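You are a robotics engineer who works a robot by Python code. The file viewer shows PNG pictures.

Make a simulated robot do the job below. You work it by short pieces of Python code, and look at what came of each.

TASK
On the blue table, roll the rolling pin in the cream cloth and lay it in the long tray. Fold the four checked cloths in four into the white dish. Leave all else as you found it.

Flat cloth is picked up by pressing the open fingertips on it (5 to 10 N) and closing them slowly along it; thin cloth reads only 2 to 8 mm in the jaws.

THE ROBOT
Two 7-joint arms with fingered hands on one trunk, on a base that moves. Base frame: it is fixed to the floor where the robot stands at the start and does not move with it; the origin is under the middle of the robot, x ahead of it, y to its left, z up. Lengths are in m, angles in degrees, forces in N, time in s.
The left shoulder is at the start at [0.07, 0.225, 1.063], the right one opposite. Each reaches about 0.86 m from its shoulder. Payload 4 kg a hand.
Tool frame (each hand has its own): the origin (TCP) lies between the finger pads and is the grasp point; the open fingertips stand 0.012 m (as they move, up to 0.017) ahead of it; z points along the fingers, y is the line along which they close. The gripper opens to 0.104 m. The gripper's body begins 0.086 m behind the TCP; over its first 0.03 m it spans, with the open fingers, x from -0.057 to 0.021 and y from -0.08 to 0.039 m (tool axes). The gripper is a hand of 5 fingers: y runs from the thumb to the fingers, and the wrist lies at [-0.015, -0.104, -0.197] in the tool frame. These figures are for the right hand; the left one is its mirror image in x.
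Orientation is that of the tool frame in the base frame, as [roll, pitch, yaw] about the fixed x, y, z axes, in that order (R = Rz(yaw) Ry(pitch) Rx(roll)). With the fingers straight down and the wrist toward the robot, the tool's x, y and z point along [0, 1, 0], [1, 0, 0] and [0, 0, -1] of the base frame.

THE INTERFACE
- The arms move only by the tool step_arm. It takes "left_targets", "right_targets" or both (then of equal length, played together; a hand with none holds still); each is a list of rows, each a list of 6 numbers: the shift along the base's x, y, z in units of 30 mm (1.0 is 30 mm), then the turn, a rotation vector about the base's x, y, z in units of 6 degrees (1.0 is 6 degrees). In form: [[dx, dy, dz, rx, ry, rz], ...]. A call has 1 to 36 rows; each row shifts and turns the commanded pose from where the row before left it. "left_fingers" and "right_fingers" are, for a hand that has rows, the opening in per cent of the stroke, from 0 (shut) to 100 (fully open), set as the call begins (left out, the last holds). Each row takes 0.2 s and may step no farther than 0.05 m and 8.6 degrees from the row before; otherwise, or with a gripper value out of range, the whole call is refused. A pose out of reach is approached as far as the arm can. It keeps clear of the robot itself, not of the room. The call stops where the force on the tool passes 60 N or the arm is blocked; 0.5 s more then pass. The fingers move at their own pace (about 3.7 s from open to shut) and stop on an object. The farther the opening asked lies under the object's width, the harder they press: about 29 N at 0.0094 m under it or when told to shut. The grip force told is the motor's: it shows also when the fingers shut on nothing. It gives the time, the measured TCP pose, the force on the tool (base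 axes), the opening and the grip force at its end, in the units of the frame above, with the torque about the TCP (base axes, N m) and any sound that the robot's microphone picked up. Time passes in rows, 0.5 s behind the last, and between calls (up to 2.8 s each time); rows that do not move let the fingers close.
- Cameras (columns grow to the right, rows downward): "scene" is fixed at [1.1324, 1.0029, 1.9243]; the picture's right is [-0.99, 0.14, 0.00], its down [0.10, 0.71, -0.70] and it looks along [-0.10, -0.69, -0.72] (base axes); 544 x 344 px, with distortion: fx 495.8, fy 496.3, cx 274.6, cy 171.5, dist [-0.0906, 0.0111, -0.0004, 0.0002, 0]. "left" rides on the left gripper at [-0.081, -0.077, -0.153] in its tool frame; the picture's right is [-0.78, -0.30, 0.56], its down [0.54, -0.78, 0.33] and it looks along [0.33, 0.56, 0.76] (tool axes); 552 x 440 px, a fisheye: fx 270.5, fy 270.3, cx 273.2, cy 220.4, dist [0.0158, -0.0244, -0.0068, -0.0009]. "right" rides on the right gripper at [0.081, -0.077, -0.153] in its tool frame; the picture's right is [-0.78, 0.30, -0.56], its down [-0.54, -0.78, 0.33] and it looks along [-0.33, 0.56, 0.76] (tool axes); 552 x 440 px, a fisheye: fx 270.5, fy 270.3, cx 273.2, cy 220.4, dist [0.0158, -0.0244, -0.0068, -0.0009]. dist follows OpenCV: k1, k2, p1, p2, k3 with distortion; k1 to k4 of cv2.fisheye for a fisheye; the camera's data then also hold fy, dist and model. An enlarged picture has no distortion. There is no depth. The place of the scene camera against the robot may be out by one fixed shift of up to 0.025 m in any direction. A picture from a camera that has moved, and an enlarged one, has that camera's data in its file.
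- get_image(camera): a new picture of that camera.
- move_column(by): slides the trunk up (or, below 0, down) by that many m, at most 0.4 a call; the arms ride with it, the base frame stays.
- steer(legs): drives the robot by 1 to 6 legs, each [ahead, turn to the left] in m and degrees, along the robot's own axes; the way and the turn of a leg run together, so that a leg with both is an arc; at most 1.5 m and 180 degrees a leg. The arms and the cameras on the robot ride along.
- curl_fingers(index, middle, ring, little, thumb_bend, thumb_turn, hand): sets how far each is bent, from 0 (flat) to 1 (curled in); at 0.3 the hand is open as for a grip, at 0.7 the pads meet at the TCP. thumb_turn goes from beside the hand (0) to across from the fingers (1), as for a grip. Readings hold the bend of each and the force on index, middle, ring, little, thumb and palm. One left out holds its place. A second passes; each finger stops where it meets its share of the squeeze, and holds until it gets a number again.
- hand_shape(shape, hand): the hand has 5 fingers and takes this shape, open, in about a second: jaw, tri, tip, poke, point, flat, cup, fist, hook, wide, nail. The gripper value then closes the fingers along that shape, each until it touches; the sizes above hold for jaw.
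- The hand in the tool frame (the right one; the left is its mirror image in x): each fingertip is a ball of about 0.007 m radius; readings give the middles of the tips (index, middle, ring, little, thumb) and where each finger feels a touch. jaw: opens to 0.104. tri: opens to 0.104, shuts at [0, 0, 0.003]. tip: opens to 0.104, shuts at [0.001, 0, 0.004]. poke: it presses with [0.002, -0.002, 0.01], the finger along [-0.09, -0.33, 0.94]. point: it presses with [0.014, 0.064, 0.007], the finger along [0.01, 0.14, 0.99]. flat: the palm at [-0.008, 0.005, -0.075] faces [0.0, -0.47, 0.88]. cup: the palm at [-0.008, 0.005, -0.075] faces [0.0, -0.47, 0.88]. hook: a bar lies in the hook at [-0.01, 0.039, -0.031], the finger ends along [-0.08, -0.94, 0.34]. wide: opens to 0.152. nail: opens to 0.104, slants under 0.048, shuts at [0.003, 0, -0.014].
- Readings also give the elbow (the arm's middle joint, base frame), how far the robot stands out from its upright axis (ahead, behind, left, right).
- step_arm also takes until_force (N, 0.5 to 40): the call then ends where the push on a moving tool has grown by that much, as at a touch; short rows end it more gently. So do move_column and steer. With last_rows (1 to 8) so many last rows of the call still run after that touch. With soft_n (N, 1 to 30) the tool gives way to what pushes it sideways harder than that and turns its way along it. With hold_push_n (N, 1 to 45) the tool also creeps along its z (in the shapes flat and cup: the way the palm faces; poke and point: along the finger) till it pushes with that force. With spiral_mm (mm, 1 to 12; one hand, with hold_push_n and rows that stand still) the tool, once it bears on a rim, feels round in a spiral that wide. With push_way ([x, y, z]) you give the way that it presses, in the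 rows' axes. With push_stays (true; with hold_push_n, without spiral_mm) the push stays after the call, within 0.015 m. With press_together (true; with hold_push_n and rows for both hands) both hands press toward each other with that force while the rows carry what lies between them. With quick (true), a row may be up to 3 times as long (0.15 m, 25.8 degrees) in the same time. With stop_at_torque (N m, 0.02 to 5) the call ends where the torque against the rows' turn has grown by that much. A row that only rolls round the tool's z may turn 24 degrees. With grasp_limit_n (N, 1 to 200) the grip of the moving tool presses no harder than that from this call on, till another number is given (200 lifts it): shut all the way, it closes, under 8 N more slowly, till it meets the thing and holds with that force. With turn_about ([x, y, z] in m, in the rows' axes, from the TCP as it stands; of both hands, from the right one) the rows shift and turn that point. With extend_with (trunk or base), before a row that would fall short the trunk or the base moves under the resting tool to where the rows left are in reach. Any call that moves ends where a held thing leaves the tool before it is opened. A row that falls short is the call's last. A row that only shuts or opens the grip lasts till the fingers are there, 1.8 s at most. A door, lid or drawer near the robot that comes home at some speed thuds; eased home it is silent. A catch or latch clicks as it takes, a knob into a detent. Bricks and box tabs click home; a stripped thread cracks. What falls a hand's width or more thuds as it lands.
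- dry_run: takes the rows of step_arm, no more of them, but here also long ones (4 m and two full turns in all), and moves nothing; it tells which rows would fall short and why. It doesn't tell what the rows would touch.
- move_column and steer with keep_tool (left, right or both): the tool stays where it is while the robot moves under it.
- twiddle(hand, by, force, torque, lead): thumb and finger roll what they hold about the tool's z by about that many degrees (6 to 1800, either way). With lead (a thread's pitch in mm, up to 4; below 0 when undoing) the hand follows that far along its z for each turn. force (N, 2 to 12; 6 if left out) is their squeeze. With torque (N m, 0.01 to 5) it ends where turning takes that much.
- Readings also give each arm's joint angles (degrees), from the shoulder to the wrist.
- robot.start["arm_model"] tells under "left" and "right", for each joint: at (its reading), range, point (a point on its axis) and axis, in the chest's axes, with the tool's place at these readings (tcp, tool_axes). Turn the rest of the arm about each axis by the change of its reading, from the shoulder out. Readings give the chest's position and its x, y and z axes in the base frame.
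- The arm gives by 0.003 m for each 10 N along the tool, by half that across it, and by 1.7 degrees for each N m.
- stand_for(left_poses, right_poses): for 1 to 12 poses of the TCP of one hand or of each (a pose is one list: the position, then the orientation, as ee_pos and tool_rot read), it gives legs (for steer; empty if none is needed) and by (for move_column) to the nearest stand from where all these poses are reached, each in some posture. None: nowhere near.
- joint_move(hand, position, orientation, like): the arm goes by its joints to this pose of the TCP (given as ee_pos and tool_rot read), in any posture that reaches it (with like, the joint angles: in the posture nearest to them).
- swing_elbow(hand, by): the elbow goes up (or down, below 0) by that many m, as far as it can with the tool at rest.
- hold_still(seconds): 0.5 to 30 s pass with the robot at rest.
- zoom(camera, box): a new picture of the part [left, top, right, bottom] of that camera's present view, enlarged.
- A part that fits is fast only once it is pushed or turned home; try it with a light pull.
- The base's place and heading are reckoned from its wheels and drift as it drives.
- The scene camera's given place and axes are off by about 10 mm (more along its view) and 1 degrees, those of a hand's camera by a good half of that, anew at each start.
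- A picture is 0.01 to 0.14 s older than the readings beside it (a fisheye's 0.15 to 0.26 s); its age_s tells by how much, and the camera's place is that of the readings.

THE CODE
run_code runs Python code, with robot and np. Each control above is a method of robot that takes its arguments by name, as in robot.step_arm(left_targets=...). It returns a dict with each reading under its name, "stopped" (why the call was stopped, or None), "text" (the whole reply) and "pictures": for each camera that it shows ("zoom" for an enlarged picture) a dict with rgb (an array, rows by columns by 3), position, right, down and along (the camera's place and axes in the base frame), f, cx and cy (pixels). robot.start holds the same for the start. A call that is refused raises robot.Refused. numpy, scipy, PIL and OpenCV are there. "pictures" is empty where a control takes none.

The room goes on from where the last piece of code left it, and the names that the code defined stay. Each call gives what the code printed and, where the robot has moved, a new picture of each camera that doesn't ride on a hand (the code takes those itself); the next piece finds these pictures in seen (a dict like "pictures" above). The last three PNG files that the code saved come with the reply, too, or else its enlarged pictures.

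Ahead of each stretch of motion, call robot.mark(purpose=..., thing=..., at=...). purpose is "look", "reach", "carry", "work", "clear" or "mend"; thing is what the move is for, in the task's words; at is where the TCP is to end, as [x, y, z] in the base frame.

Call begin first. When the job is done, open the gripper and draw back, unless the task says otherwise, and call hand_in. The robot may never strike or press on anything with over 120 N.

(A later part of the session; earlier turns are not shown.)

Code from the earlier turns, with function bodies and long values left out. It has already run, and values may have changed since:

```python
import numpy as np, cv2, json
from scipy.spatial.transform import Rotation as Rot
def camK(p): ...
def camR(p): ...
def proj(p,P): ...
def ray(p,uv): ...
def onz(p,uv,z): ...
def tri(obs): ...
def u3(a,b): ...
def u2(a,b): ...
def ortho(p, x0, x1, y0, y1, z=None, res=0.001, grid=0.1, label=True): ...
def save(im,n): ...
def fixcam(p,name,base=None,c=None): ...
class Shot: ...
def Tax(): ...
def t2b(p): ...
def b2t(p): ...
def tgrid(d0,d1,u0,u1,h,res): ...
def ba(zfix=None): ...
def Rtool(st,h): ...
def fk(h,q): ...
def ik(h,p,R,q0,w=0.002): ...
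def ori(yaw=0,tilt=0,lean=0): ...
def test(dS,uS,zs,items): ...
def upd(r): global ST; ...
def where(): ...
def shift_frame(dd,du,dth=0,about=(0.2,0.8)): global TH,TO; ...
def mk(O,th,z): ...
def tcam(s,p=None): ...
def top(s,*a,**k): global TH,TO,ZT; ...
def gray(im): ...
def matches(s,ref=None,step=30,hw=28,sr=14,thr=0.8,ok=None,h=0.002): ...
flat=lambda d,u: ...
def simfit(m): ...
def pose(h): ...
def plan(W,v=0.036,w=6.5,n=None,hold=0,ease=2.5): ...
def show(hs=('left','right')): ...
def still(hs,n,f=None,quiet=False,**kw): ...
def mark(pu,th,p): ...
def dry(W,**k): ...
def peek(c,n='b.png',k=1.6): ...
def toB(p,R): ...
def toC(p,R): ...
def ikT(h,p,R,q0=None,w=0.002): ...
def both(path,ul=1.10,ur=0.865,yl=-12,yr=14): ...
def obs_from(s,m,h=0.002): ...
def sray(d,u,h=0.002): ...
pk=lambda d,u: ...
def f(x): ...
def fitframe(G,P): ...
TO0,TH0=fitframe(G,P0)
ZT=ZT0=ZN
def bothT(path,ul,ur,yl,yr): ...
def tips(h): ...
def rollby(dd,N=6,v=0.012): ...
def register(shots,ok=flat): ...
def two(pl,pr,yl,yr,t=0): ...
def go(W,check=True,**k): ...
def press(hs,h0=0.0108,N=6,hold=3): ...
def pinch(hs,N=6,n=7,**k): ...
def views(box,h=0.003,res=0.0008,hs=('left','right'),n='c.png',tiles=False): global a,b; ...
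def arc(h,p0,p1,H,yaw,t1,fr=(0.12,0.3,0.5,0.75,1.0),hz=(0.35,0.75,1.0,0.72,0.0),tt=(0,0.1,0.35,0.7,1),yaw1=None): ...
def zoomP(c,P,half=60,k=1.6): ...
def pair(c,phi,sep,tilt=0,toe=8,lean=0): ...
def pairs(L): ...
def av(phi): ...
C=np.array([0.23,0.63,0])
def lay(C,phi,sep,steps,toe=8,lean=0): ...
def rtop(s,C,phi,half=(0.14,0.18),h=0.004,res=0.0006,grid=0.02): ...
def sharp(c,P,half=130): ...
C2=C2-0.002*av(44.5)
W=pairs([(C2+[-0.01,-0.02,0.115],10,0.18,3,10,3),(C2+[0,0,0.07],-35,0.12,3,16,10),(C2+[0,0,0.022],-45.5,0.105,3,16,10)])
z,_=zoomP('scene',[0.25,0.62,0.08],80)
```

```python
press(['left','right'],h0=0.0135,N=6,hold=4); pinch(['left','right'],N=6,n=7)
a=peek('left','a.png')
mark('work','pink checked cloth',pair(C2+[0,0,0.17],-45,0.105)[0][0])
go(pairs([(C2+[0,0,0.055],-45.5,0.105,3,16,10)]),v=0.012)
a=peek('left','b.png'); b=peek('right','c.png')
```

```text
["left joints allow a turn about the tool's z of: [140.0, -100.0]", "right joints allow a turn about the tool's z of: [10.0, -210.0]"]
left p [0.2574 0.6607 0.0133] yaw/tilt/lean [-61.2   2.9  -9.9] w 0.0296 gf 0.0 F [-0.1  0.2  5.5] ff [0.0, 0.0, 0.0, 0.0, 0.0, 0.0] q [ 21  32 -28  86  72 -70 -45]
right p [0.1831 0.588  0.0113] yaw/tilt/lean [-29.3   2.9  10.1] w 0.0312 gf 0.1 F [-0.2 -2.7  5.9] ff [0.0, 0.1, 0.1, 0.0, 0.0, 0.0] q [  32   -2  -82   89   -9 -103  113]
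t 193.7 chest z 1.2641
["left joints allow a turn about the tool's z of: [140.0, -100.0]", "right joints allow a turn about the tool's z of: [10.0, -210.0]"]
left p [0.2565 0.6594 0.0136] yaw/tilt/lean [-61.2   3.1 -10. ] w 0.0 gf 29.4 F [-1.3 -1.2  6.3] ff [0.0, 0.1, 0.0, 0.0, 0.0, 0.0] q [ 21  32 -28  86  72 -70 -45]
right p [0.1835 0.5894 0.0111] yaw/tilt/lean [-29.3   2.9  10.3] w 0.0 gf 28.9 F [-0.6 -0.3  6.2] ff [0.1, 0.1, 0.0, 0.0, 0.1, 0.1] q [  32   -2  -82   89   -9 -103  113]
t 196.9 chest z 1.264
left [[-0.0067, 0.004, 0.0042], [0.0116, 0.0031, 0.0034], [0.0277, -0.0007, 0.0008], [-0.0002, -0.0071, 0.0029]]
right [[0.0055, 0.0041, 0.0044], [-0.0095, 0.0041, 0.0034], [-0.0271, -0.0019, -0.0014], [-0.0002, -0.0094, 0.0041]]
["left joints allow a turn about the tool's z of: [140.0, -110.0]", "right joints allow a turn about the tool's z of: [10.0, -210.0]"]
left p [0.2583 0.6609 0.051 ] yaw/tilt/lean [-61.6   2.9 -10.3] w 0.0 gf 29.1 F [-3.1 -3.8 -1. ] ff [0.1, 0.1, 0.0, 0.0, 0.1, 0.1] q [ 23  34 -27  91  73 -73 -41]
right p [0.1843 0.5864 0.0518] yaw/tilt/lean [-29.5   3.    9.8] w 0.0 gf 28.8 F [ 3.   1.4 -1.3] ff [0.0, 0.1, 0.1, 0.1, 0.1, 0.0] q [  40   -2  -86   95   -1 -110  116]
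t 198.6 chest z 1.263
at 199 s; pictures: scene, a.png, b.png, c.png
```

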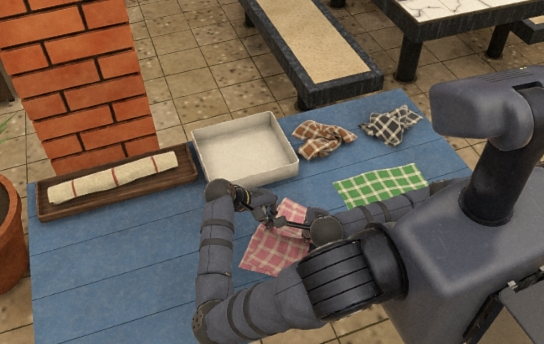

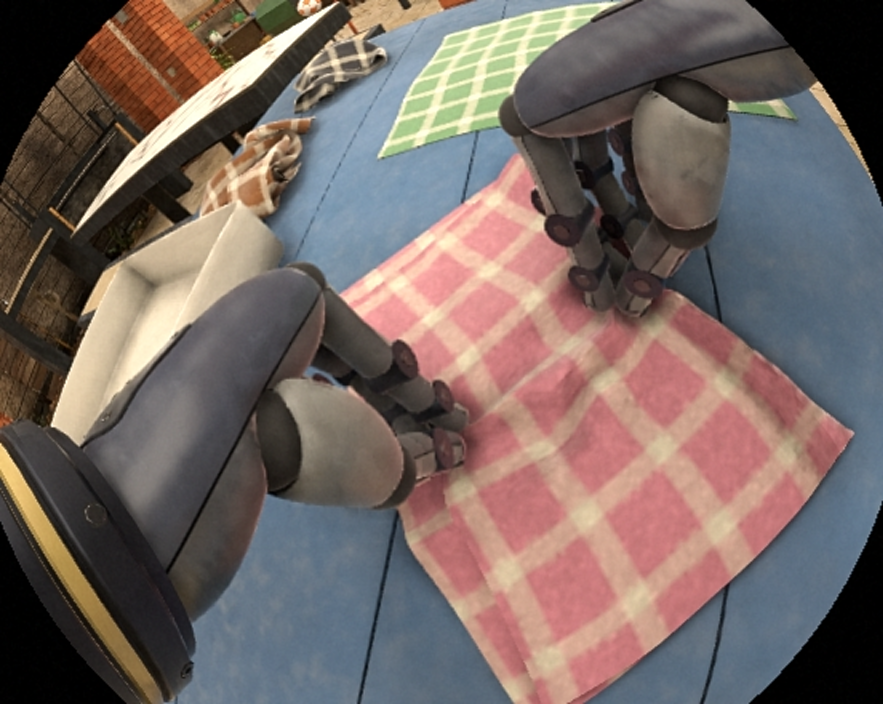

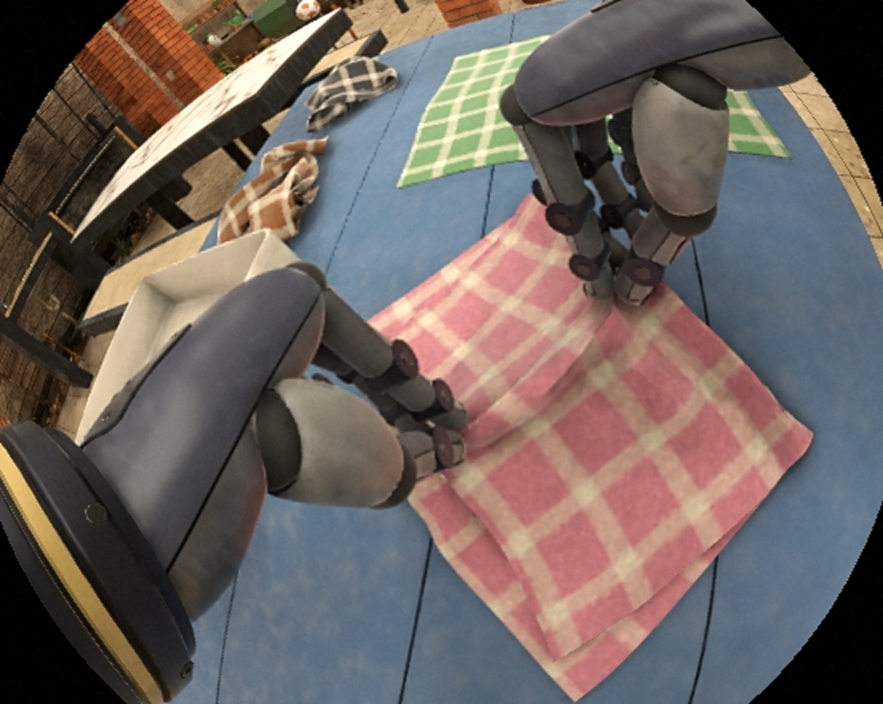

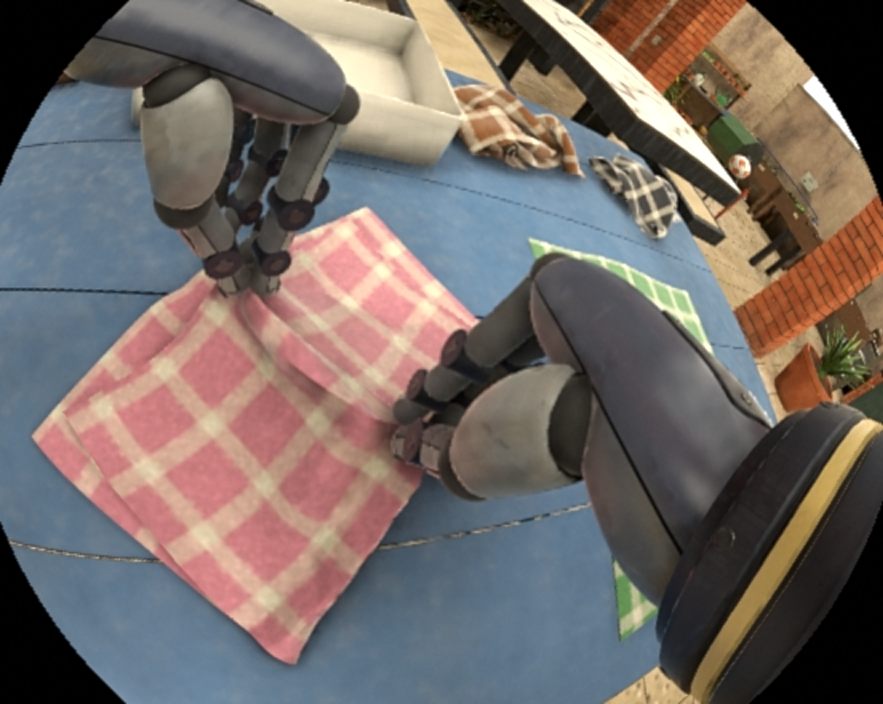

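```python
z1,_=zoomP('left',[0.26,0.69,0.02],70); z2,_=zoomP('right',[0.25,0.68,0.02],70); z3,_=zoomP('scene',[0.25,0.66,0.02],42)
for z,n in((z1,'a'),(z2,'b'),(z3,'c')): save(cv2.resize(z['rgb'],None,fx=1.7,fy=1.7,interpolation=cv2.INTER_CUBIC),n+'.png')
```

```text
at 199 s; pictures: a.png, b.png, c.png
```

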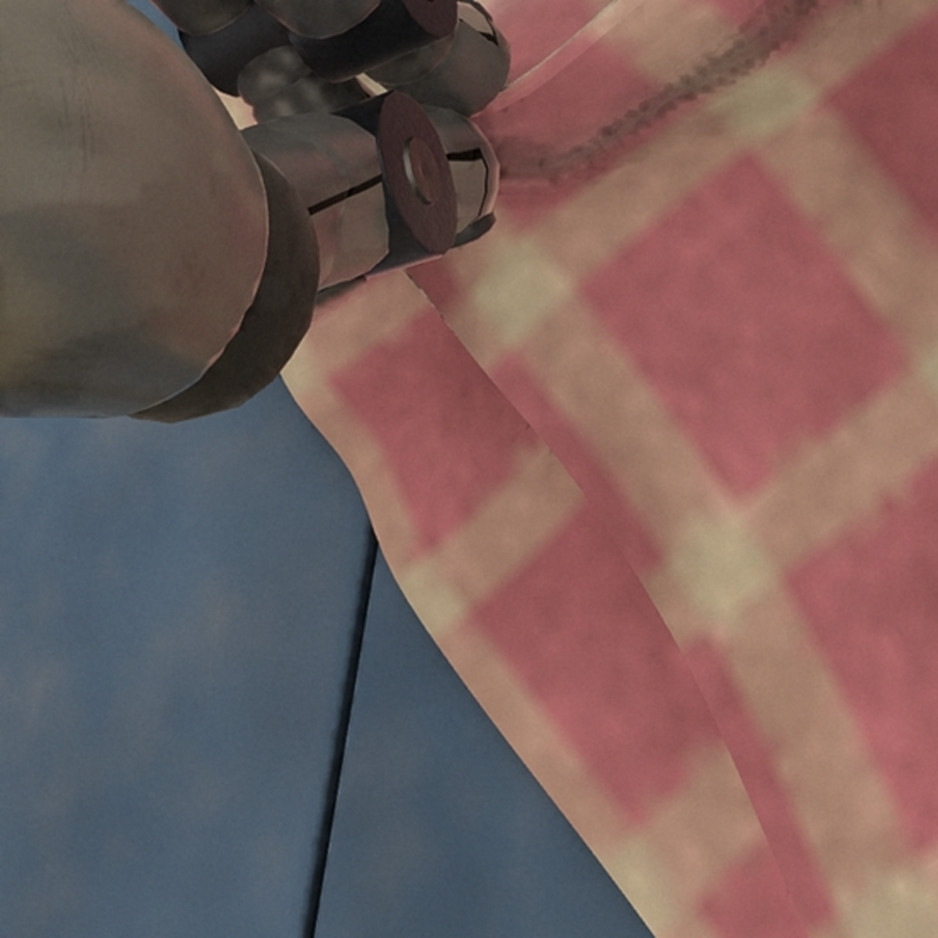

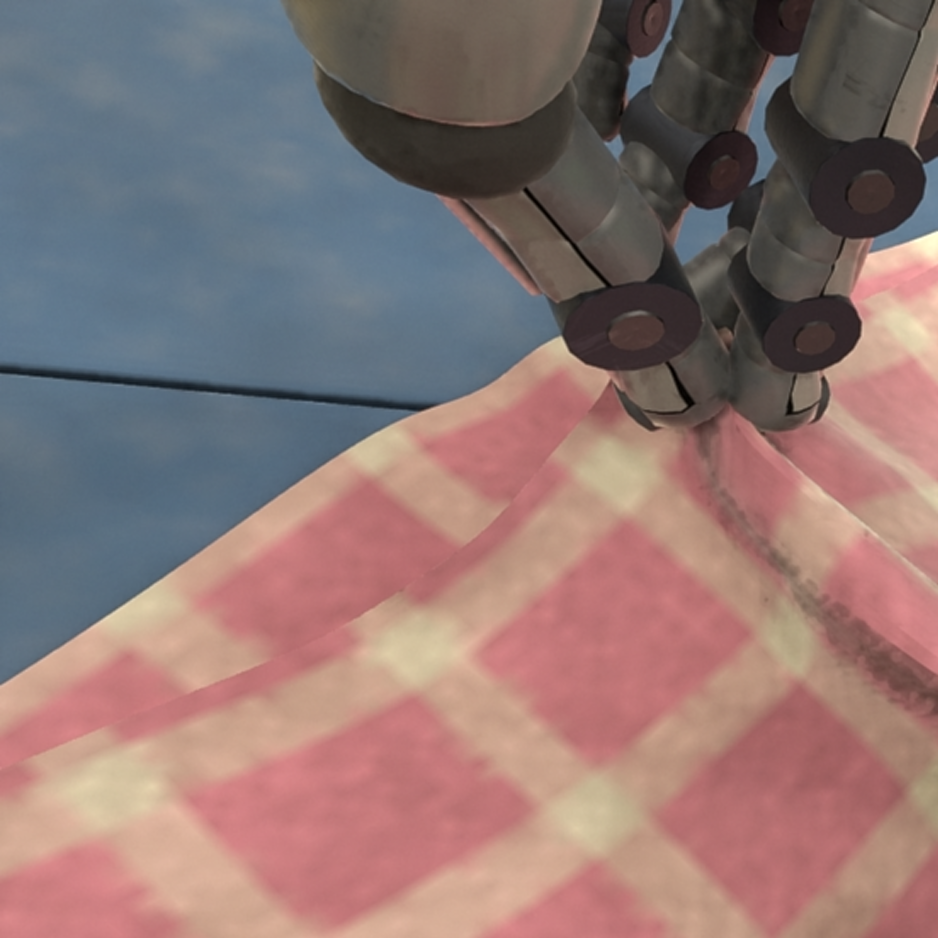

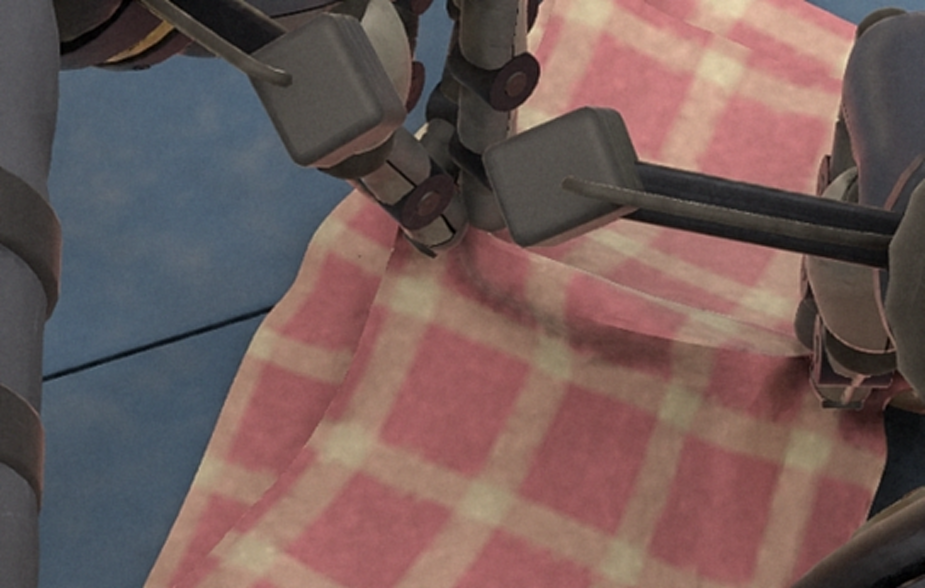

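```python
class ZS:
    def __init__(s,name): s.sh=Shot(name,False)
def zc(name,z): return tcam(Shot(name,False),z)
cl,cr,cs=zc('left',z1),zc('right',z2),zc('scene',z3)
k=1/1.7
for pl,pr,ps in [((432,597),(378,447),(258,343)),((308,372),(567,355),(325,238)),((645,870),(140,612),(205,478)),((512,290),(620,475),(412,295)),((725,565),(415,648),(343,438))]:
    print(tri([(cl,np.array(pl)*k),(cr,np.array(pr)*k),(cs,np.array(ps)*k)]))
```

```text
(array([ 0.2699,  0.7098, -0.0019]), [0.0004, 0.0004, 0.0004])
(array([ 0.2943,  0.6838, -0.0021]), [0.0005, 0.0003, 0.0003])
(array([ 0.2384,  0.7344, -0.0037]), [0.0011, 0.0011, 0.0008])
(array([0.2557, 0.6735, 0.0186]), [0.0007, 0.0004, 0.0003])
(array([0.2298, 0.7003, 0.0056]), [0.0005, 0.0005, 0.0008])
at 199 s; pictures: none, as the robot has not moved
```

```python
mark('mend','pink checked cloth',C2+0.073*av(44.5)+[0,0,0.012])
go(pairs([(C2+[0,0,0.0145],-45.5,0.103,3,16,10)]),v=0.012,quiet=True)
pl,Rl=pose('left')
still(['left'],7,f={'left':46})
go({'left':[(pl+0.008*av(44.5)+[0,0,0.01],Rl),(C2+0.074*av(44.5)+[0,0,0.022],ori(-59.5,3,-8))]},v=0.008)
print((tips('left')-C2)@np.array([av(44.5),av(134.5),[0,0,1]]).T)
a=peek('left','a.png'); b=peek('right','b.png')
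C0=np.array([0.222,0.6255,0])
save(np.hstack([rtop(sharp(c,C0,200),C0,44.5,h=0.0) for c in('left','right')]),'c.png')
```

```text
["left joints allow a turn about the tool's z of: [140.0, -100.0]", "right joints allow a turn about the tool's z of: [20.0, -210.0]"]
["left joints allow a turn about the tool's z of: [140.0, -100.0]"]
left p [0.2575 0.6607 0.0156] yaw/tilt/lean [-61.6   3.   -9.6] w 0.0467 gf 0.1 F [-0.2 -0.2  0.2] ff [0.0, 0.0, 0.1, 0.1, 0.0, 0.0] q [ 21  32 -28  87  72 -70 -45]
t 203.3 chest z 1.263
["left joints allow a turn about the tool's z of: [140.0, -110.0]"]
left p [0.2743 0.6773 0.0214] yaw/tilt/lean [-59.7   3.1  -8.2] w 0.0467 gf 0.1 F [-0.5 -1.2  0.1] ff [0.0, 0.0, 0.1, 0.0, 0.0, 0.1] q [ 22  33 -27  85  72 -69 -46]
t 204.9 chest z 1.263
[[ 0.0619 -0.0284  0.0203]
 [ 0.0782 -0.0328  0.0177]
 [ 0.0939 -0.0364  0.0196]
 [ 0.1101 -0.0415  0.0294]
 [ 0.0838  0.032   0.0168]]
at 205 s; pictures: scene, a.png, b.png, c.png
```

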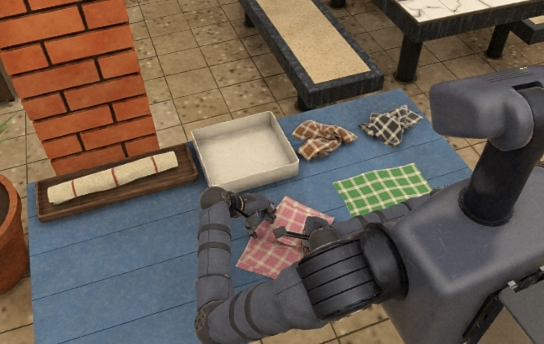

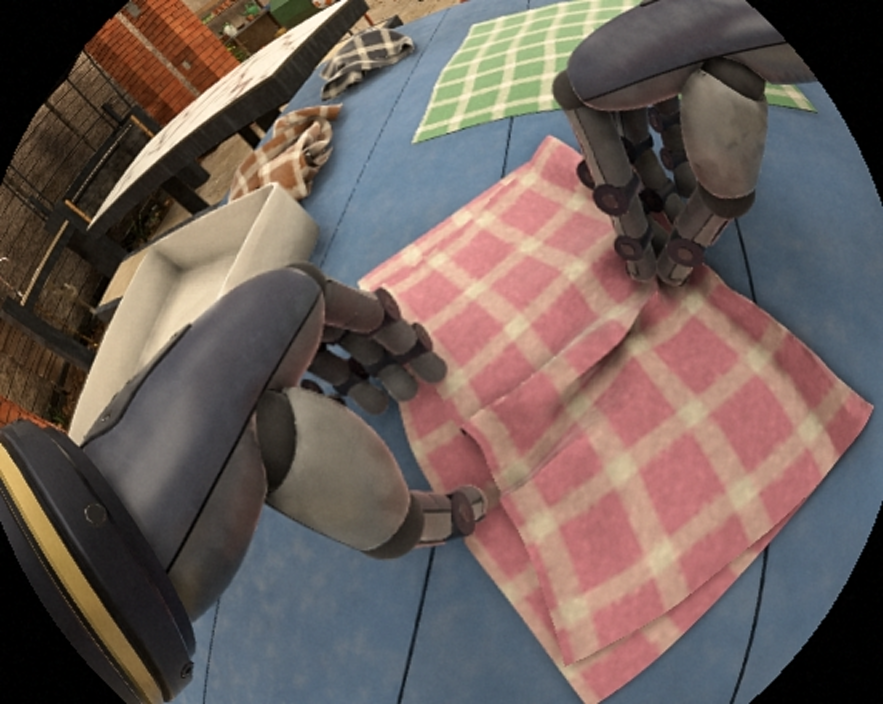

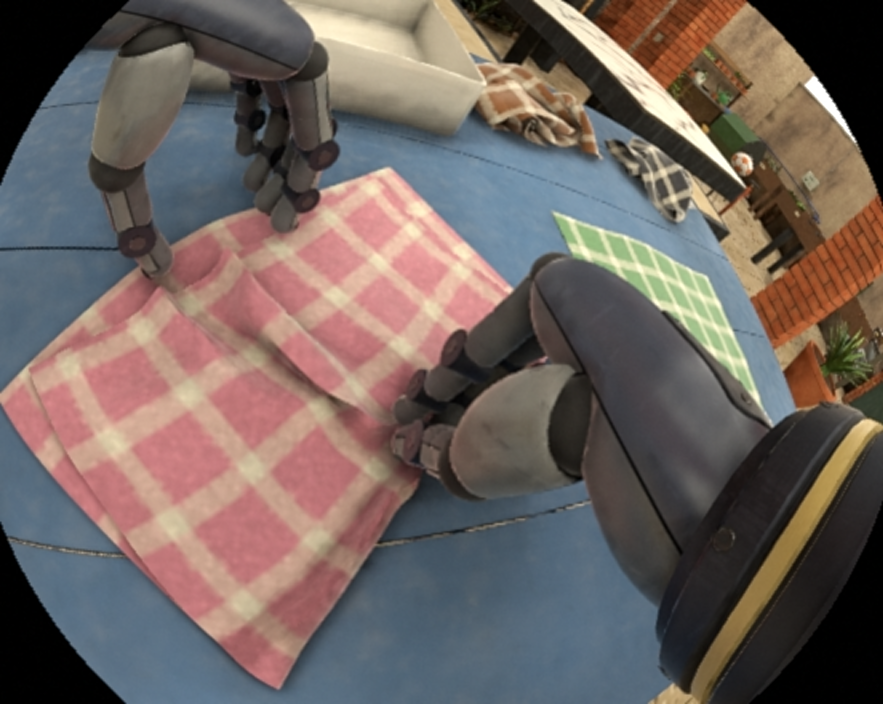

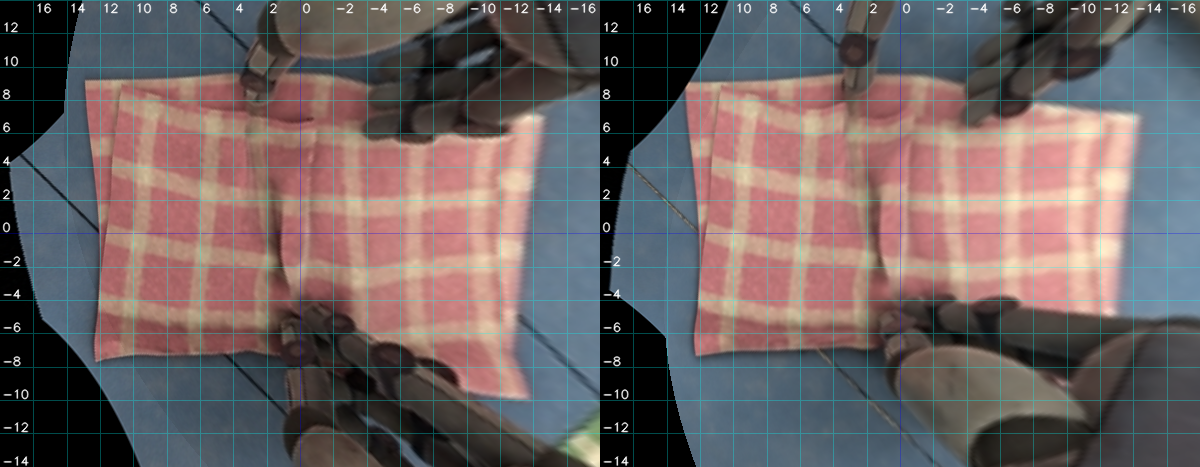

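```python
PL=C2+0.072*av(44.5)-0.005*av(134.5)
go({'left':[(PL+[0,0,0.0115],ori(-59.5,2,-8))]},n=3,hold=4,hold_push_n=6,check=False)
pinch(['left'],N=6,n=10)
a=peek('left','a.png')
pl,Rl=pose('left'); pr,Rr=pose('right')
mark('work','pink checked cloth',pl+[0,0,0.16])
go({'left':[(pl+[0,0,0.045]-0.002*av(44.5),Rl)],'right':[(pr+[0,0,0.045],Rr)]},v=0.012)
a=peek('left','b.png'); b=peek('right','c.png')
```

```text
["left joints allow a turn about the tool's z of: [130.0, -100.0]"]
left p [0.2756 0.6701 0.0123] yaw/tilt/lean [-59.4   1.8  -7.6] w 0.0473 gf 0.1 F [0.  1.2 3.9] ff [0.0, 0.1, 0.0, 0.1, 0.0, 0.0] q [ 23  32 -28  85  70 -68 -44]
t 206.5 chest z 1.263
["left joints allow a turn about the tool's z of: [130.0, -100.0]"]
left p [0.2753 0.6696 0.0121] yaw/tilt/lean [-59.3   2.2  -7.5] w 0.0 gf 29.1 F [-1.5 -0.   8.3] ff [0.0, 0.0, 0.0, 0.1, 0.1, 0.0] q [ 23  31 -28  84  70 -68 -45]
t 210.8 chest z 1.2631
left [[-0.0057, 0.0018, 0.0038], [0.0088, 0.0024, 0.003], [0.0269, 0.0001, 0.001], [0.0, -0.0096, 0.0033]]
["left joints allow a turn about the tool's z of: [140.0, -110.0]", "right joints allow a turn about the tool's z of: [10.0, -210.0]"]
left p [0.2744 0.6692 0.0536] yaw/tilt/lean [-59.3   2.   -7.6] w 0.0 gf 28.7 F [-0.7 -1.4 -1.1] ff [0.0, 0.0, 0.0, 0.1, 0.0, 0.1] q [ 24  34 -27  91  70 -72 -39]
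right p [0.1831 0.5879 0.0584] yaw/tilt/lean [-29.5   3.    9.8] w 0.0 gf 29.4 F [-0.8 -2.9 -0.5] ff [0.0, 0.0, 0.1, 0.1, 0.0, 0.1] q [  42   -2  -87   96    2 -111  118]
t 212.6 chest z 1.2628
at 213 s; pictures: scene, a.png, b.png, c.png
```

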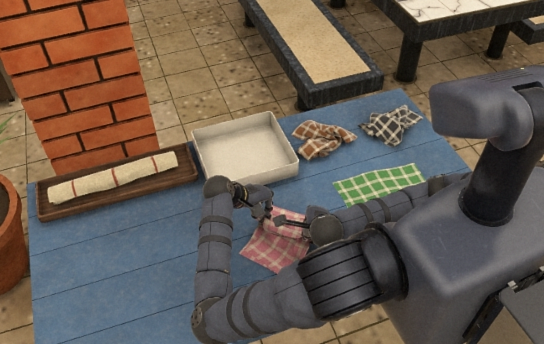

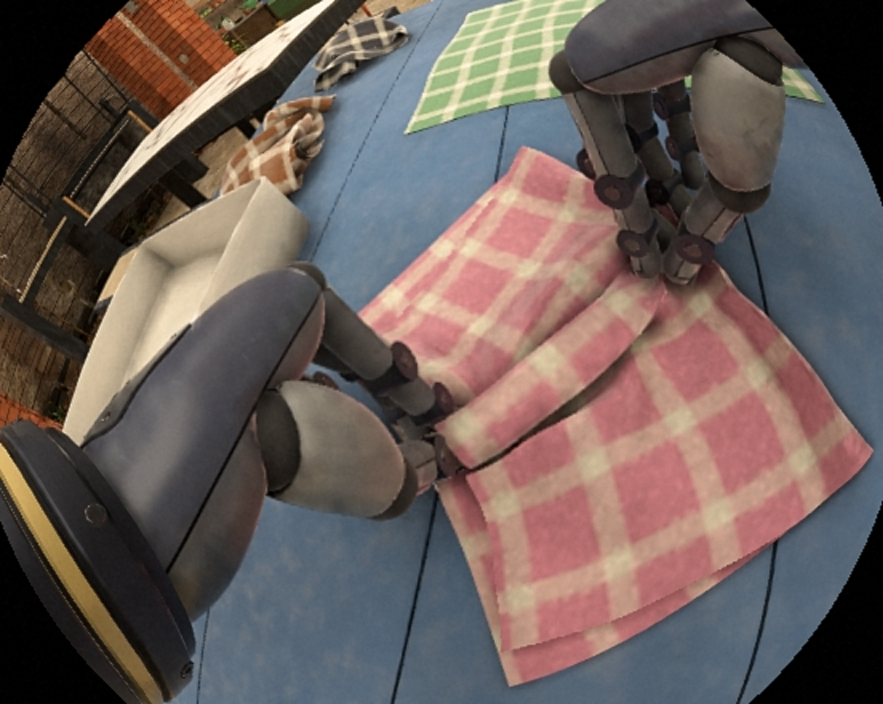

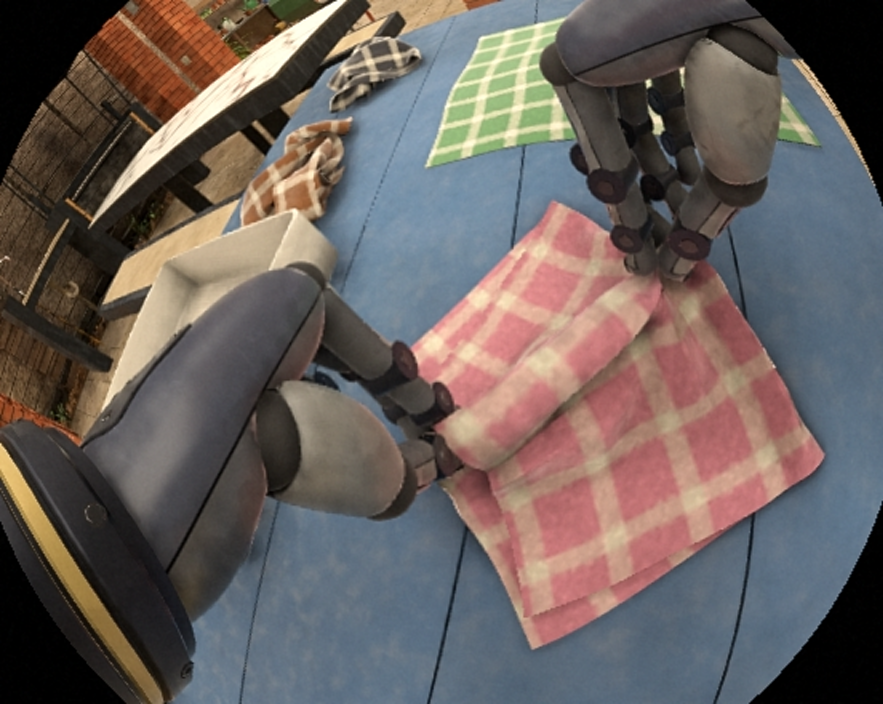

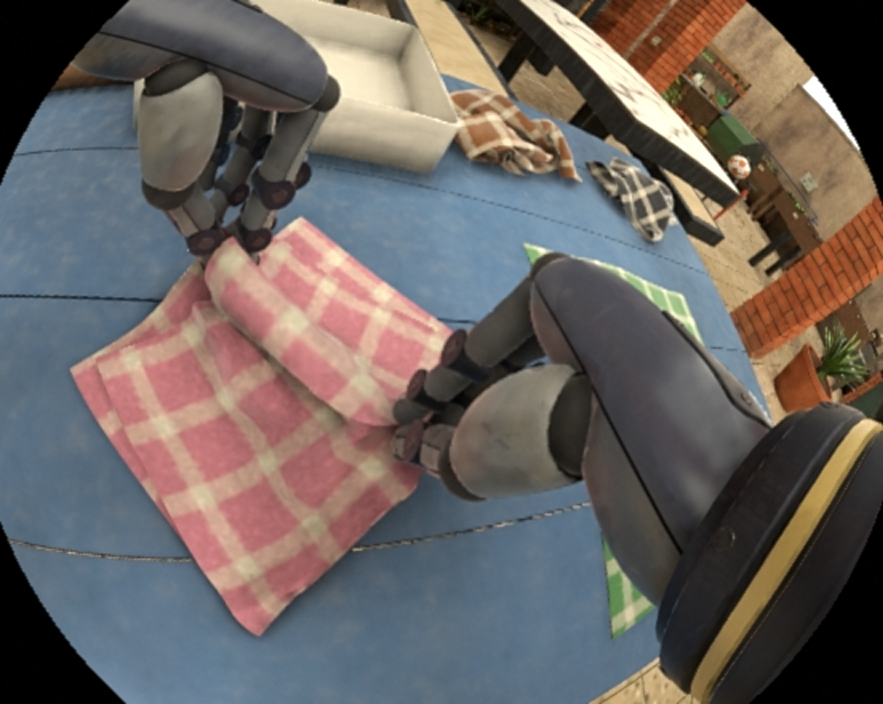

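```python
pl,Rl=pose('left'); pr,Rr=pose('right'); SEP=np.linalg.norm((pl-pr)[:2]); PH=np.degrees(np.arctan2(*(pl-pr)[[1,0]]))-90; print(SEP,PH)
def ikS(h,p,R,f,th,dz,q0):
    d,u,hd=where(); c=np.array([d,u,0])+f*av(hd); M_=Rot.from_euler('z',-th,degrees=True).as_matrix()
    p2=np.array([d,u,0])+M_@(np.array(p)-c)-[0,0,dz]; return ikT(h,p2,M_@R,q0)
for f,th,dz in((0.045,0,-0.1),(0.045,6,-0.1),(0.045,6,-0.16),(0.06,8,-0.06),(0.06,8,0)):
    print(f,th,dz)
    for c,t in(([0.625,0.635,0.15],25),([0.49,0.635,0.03],15)):
        for h,(p,R) in zip(('left','right'),pair(c,4,SEP,t,15,9)): print('  ',h,ikS(h,p,R,f,th,dz,[60,20,-80,60,40,-50,50]))
```

```text
0.12229701549915278 -48.32942999793449
0.045 0 -0.1
   left (array([ 65.,  26., -51.,  55.,  60., -36.,   5.]), np.float64(0.0), np.float64(0.0), array([0.11, 0.84, 0.35]))
   right (array([ 77.,  -2., -74.,  35.,  49., -28.,  33.]), np.float64(0.0), np.float64(0.0), array([0.18, 0.3 , 0.4 ]))
   left (array([ 44.,  39., -49.,  84.,  44., -42.,  25.]), np.float64(0.0), np.float64(0.0), array([0.02, 0.9 , 0.28]))
   right (array([ 59.,  10., -72.,  70.,  25., -46.,  55.]), np.float64(0.0), np.float64(0.0), array([0.14, 0.23, 0.3 ]))
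0.045 6 -0.1
   left (array([ 71.,  16., -57.,  44.,  68., -32.,  -3.]), np.float64(0.0), np.float64(0.0), array([0.14, 0.79, 0.37]))
   right (array([ 73.,  10., -69.,  50.,  38., -34.,  41.]), np.float64(0.0), np.float64(0.0), array([0.17, 0.23, 0.37]))
   left (array([ 50.,  31., -54.,  78.,  46., -41.,  21.]), np.float64(0.0), np.float64(0.0), array([0.06, 0.86, 0.28]))
   right (array([ 55.,  18., -66.,  78.,  21., -50.,  55.]), np.float64(0.0), np.float64(0.0), array([0.13, 0.18, 0.29]))
0.045 6 -0.16
   left (array([ 76.,  17., -57.,  47.,  67., -38.,   2.]), np.float64(0.0), np.float64(0.0), array([0.15, 0.8 , 0.39]))
   right (array([ 79.,  11., -68.,  52.,  43., -40.,  39.]), np.float64(0.0), np.float64(0.0), array([0.18, 0.22, 0.4 ]))
   left (array([ 56.,  33., -56.,  83.,  49., -47.,  25.]), np.float64(0.0), np.float64(0.0), array([0.07, 0.88, 0.31]))
   right (array([ 62.,  20., -68.,  83.,  28., -56.,  56.]), np.float64(0.0), np.float64(0.0), array([0.14, 0.17, 0.32]))
0.06 8 -0.06
   left (array([ 68.,  14., -59.,  44.,  69., -28.,  -3.]), np.float64(0.0), np.float64(0.0), array([0.14, 0.78, 0.35]))
   right (array([ 67.,  15., -66.,  57.,  29., -35.,  46.]), np.float64(0.0), np.float64(0.0), array([0.16, 0.2 , 0.34]))
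   left (array([ 46.,  28., -55.,  75.,  44., -37.,  20.]), np.float64(0.0), np.float64(0.0), array([0.05, 0.85, 0.26]))
   right (array([ 48.,  20., -63.,  80.,  15., -49.,  57.]), np.float64(0.0), np.float64(0.0), array([0.1 , 0.17, 0.26]))
0.06 8 0
   left (array([ 64.,  10., -56.,  34.,  77., -23., -19.]), np.float64(0.0), np.float64(0.0), array([0.13, 0.75, 0.33]))
   right (array([ 63.,  12., -67.,  49.,  25., -27.,  48.]), np.float64(0.0), np.float64(0.0), array([0.15, 0.21, 0.32]))
   left (array([ 44.,  24., -57.,  66.,  45., -29.,  15.]), np.float64(0.0), np.float64(0.0), array([0.05, 0.83, 0.25]))
   right (array([ 44.,  17., -64.,  71.,  10., -40.,  59.]), np.float64(0.0), np.float64(0.0), array([0.09, 0.18, 0.24]))
at 213 s; pictures: none, as the robot has not moved
```

```python
class Held:
    "two hands moved as one; c = middle between the TCPs, phi = heading, tilt about the line between them"
    def __init__(s):
        s.P={h:pose(h) for h in('left','right')}; d=s.P['left'][0]-s.P['right'][0]
        s.phi=np.degrees(np.arctan2(d[1],d[0]))-90; s.sep=np.linalg.norm(d[:2]); s.c=(s.P['left'][0]+s.P['right'][0])/2
        Rz=Rot.from_euler('z',-s.phi,degrees=True).as_matrix(); s.R={h:Rz@s.P[h][1] for h in s.P}
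    def at(s,L):
        W={'left':[],'right':[]}
        for x in L:
            c,phi,t=x[:3]; sep=x[3] if len(x)>3 else s.sep
            M_=(Rot.from_euler('z',phi,degrees=True)*Rot.from_euler('y',-t,degrees=True)).as_matrix()
            for h,g in(('left',1),('right',-1)): W[h].append((np.array(c,float)+g*sep/2*av(phi+90),M_@s.R[h]))
        return W
H=Held(); print(H.c,H.phi,H.sep)
mark('carry','pink checked cloth',[0.49,0.70,0.03])
go(H.at([(H.c+[0.005,0,0.06],H.phi+4,3),(H.c+[0.04,-0.01,0.125],-28,8),([0.36,0.585,0.215],-10,14),([0.46,0.57,0.215],-2,18)]),v=0.028)
a=peek('left','a.png')
r=upd(robot.steer(legs=[[0.045,6]])); print(where()); show()
b=peek('right','b.png')
z,_=zoomP('scene',[0.5,0.64,0.12],80); save(cv2.resize(z['rgb'],None,fx=1.7,fy=1.7,interpolation=cv2.INTER_CUBIC),'c.png')
```

```text
[0.2288 0.6285 0.056 ] -48.32942999793449 0.12229701549915278
["left joints allow a turn about the tool's z of: [110.0, -150.0]", "right joints allow a turn about the tool's z of: [120.0, -30.0]"]
left p [0.4618 0.6307 0.215 ] yaw/tilt/lean [-13.9  19.7  -4. ] w 0.0 gf 28.9 F [-1.4 -0.4 -0.6] ff [0.1, 0.1, 0.1, 0.1, 0.0, 0.1] q [ 40  18 -25  89  27 -62  11]
right p [0.4575 0.5085 0.2155] yaw/tilt/lean [18.1 19.9  3.8] w 0.0 gf 28.7 F [-2.8 -0.6 -1.4] ff [0.1, 0.0, 0.0, 0.1, 0.1, 0.1] q [ 75  22 -86  85  28 -51  67]
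t 216.7 chest z 1.2633
(np.float64(-0.1790400376078326), np.float64(0.4784618415312719), np.float64(8.696245765583214))
left p [0.4903 0.7061 0.2126] yaw/tilt/lean [-7.3 19.5 -4.4] w 0.0 gf 29.0 F [ 0.5  0.3 -1.3] ff [0.0, 0.1, 0.0, 0.0, 0.1, 0.0] q [ 40  18 -25  89  27 -62  12]
right p [0.4982 0.5844 0.2121] yaw/tilt/lean [24.  19.7  3.9] w 0.0 gf 28.6 F [ 0.9 -1.1 -0.9] ff [0.1, 0.1, 0.1, 0.1, 0.0, 0.0] q [ 75  22 -86  85  28 -51  67]
t 218.5 chest z 1.2632
at 219 s; pictures: scene, a.png, b.png, c.png
```

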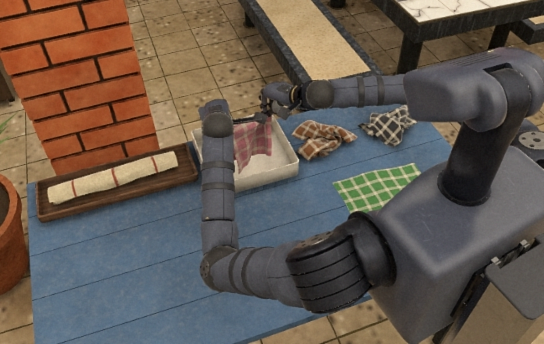

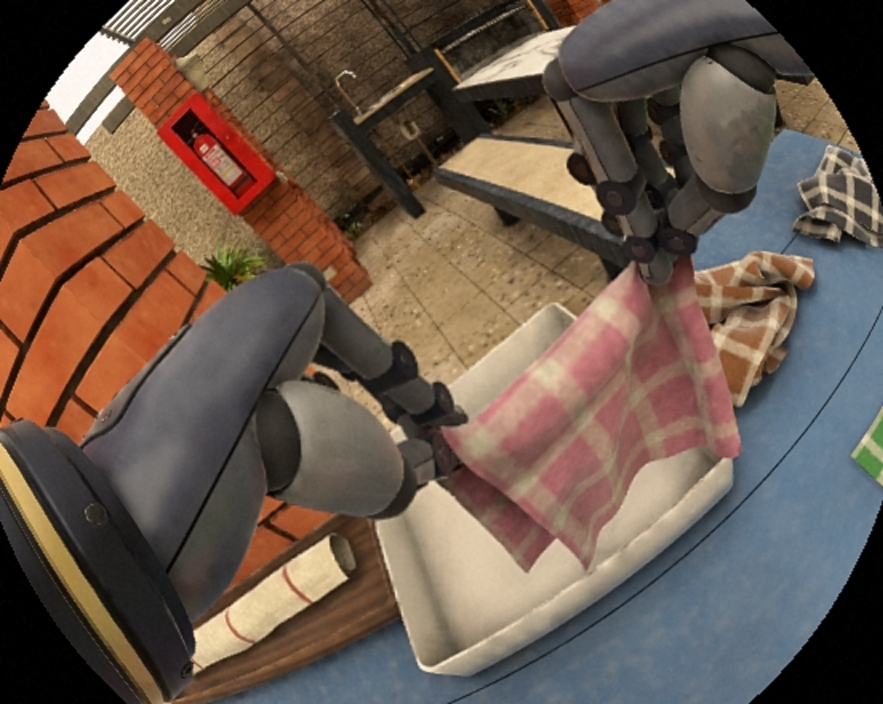

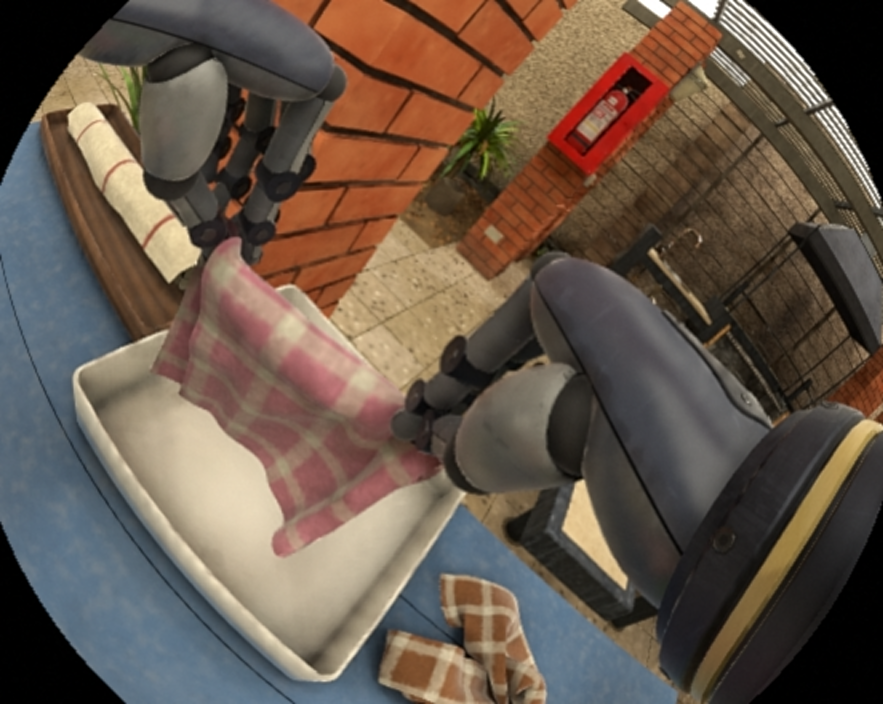

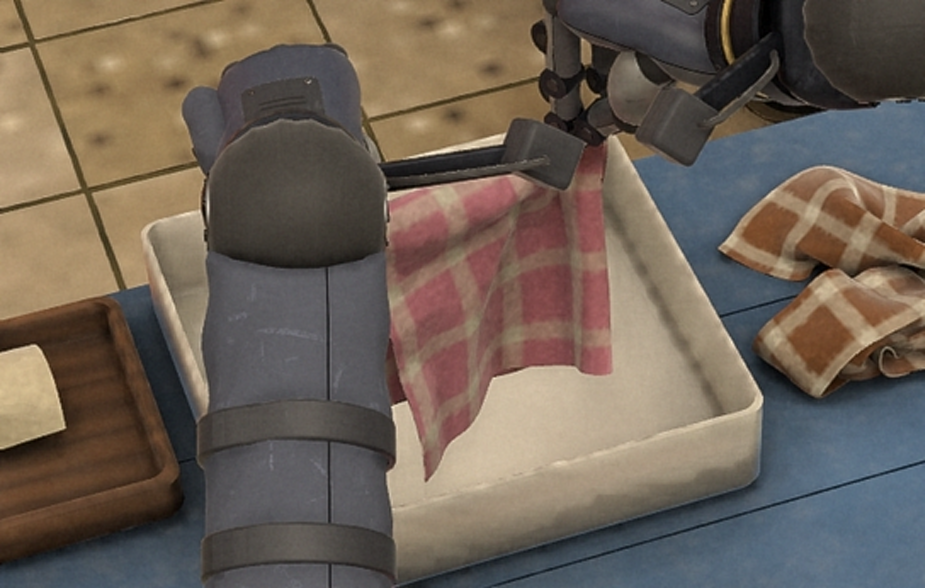

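```python
z1,_=zoomP('left',[0.49,0.64,0.13],120); z2,_=zoomP('right',[0.49,0.65,0.13],120); z3,_=zoomP('scene',[0.49,0.65,0.12],42)
for z,n in((z1,'a'),(z2,'b'),(z3,'c')): save(cv2.resize(z['rgb'],None,fx=1.7,fy=1.7,interpolation=cv2.INTER_CUBIC),n+'.png')
cl,cr,cs=zc('left',z1),zc('right',z2),zc('scene',z3)
```

```text
at 223 s; pictures: a.png, b.png, c.png
```

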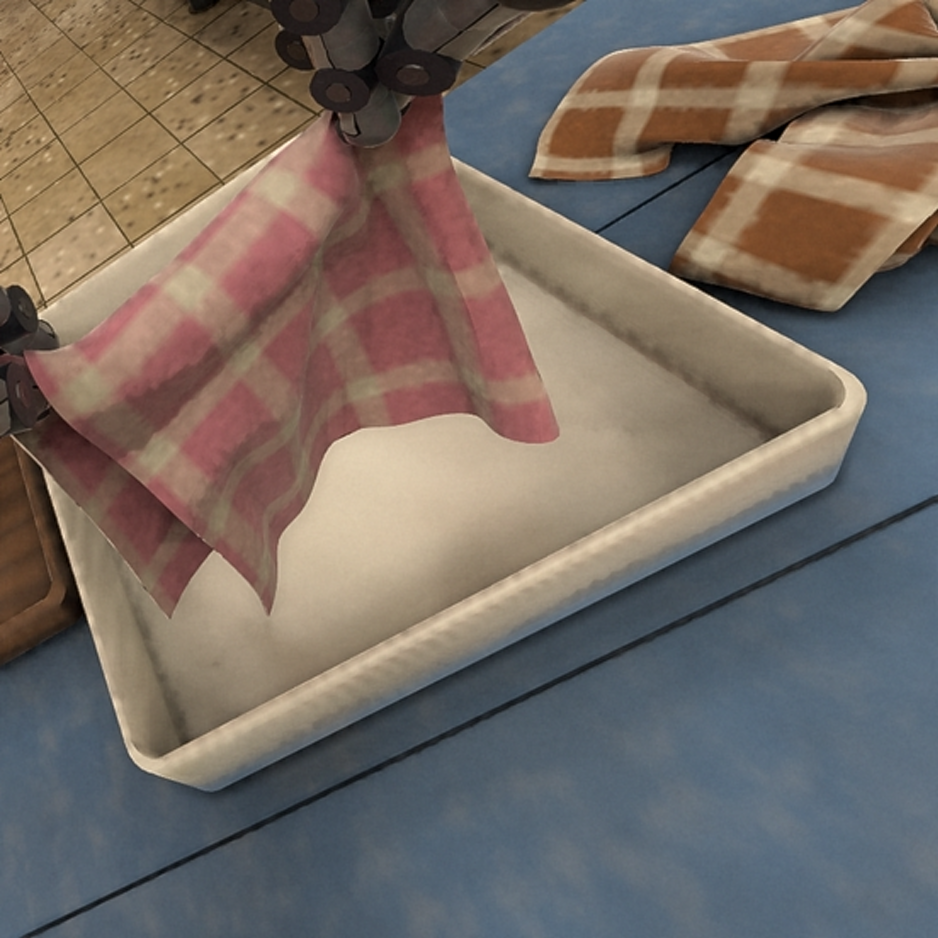

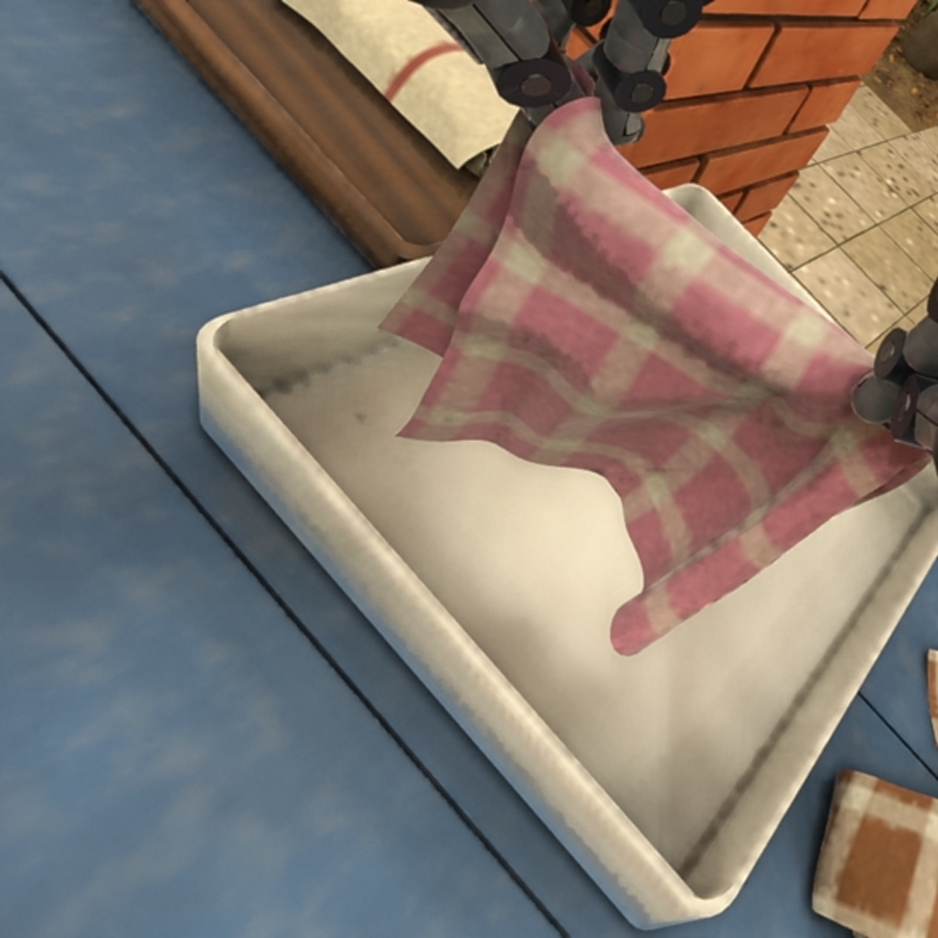

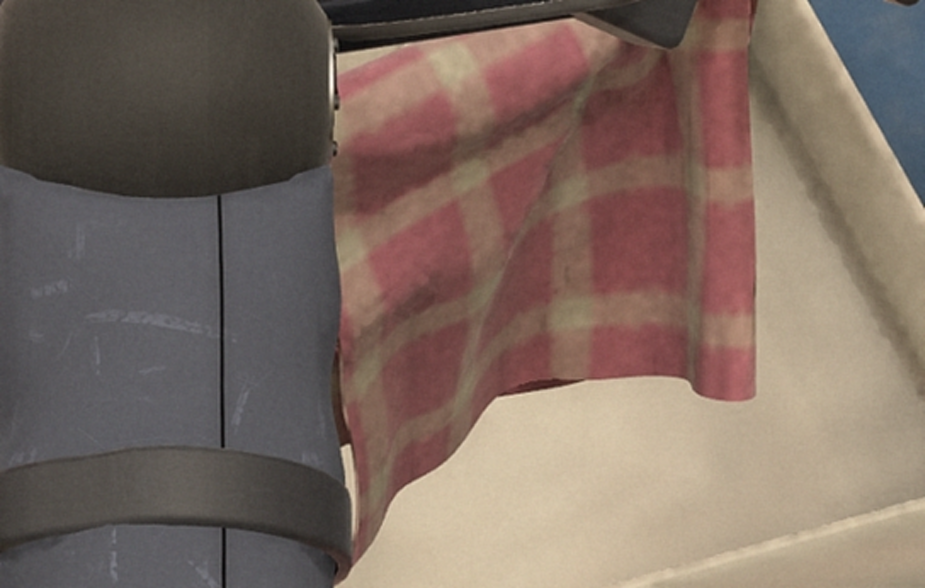

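```python
k=1/1.7
for n,pl,pr in [('outer corner',(270,615),(397,436)),('inner corner',(170,618),(379,328)),('fold corner',(548,440),(622,652)),('dish NL',(140,762),(203,330)),('dish NR',(858,385),(722,910))]:
    print(n,tri([(cl,np.array(pl)*k),(cr,np.array(pr)*k)]))
H=Held(); print(H.c,H.phi,H.sep)
b=Shot('right',False); a=Shot('left',False)
save(np.hstack([top(x,0.38,0.72,0.46,0.82,h=0.06,res=0.0007,grid=0.02) for x in(a,b)]),'c.png')
W=H.at([([0.58,0.642,0.20],3,4),([0.632,0.64,0.155],2,7),([0.617,0.64,0.125],2,6),([0.55,0.64,0.068],2,2),([0.495,0.64,0.03],2,-2)]); dry(W)
```

```text
outer corner (array([0.4539, 0.6996, 0.0675]), [0.0, 0.0])
inner corner (array([0.4607, 0.7289, 0.0923]), [0.0012, 0.0012])
fold corner (array([0.4536, 0.5886, 0.0867]), [0.0004, 0.0004])
dish NL (array([0.4371, 0.7746, 0.0509]), [0.0, 0.0])
dish NR (array([0.4391, 0.5035, 0.0517]), [0.0005, 0.0005])
[0.4942 0.6452 0.2123] 3.7376045130309876 0.12194769370512927
every row is in reach
at 226 s; pictures: scene, c.png
```

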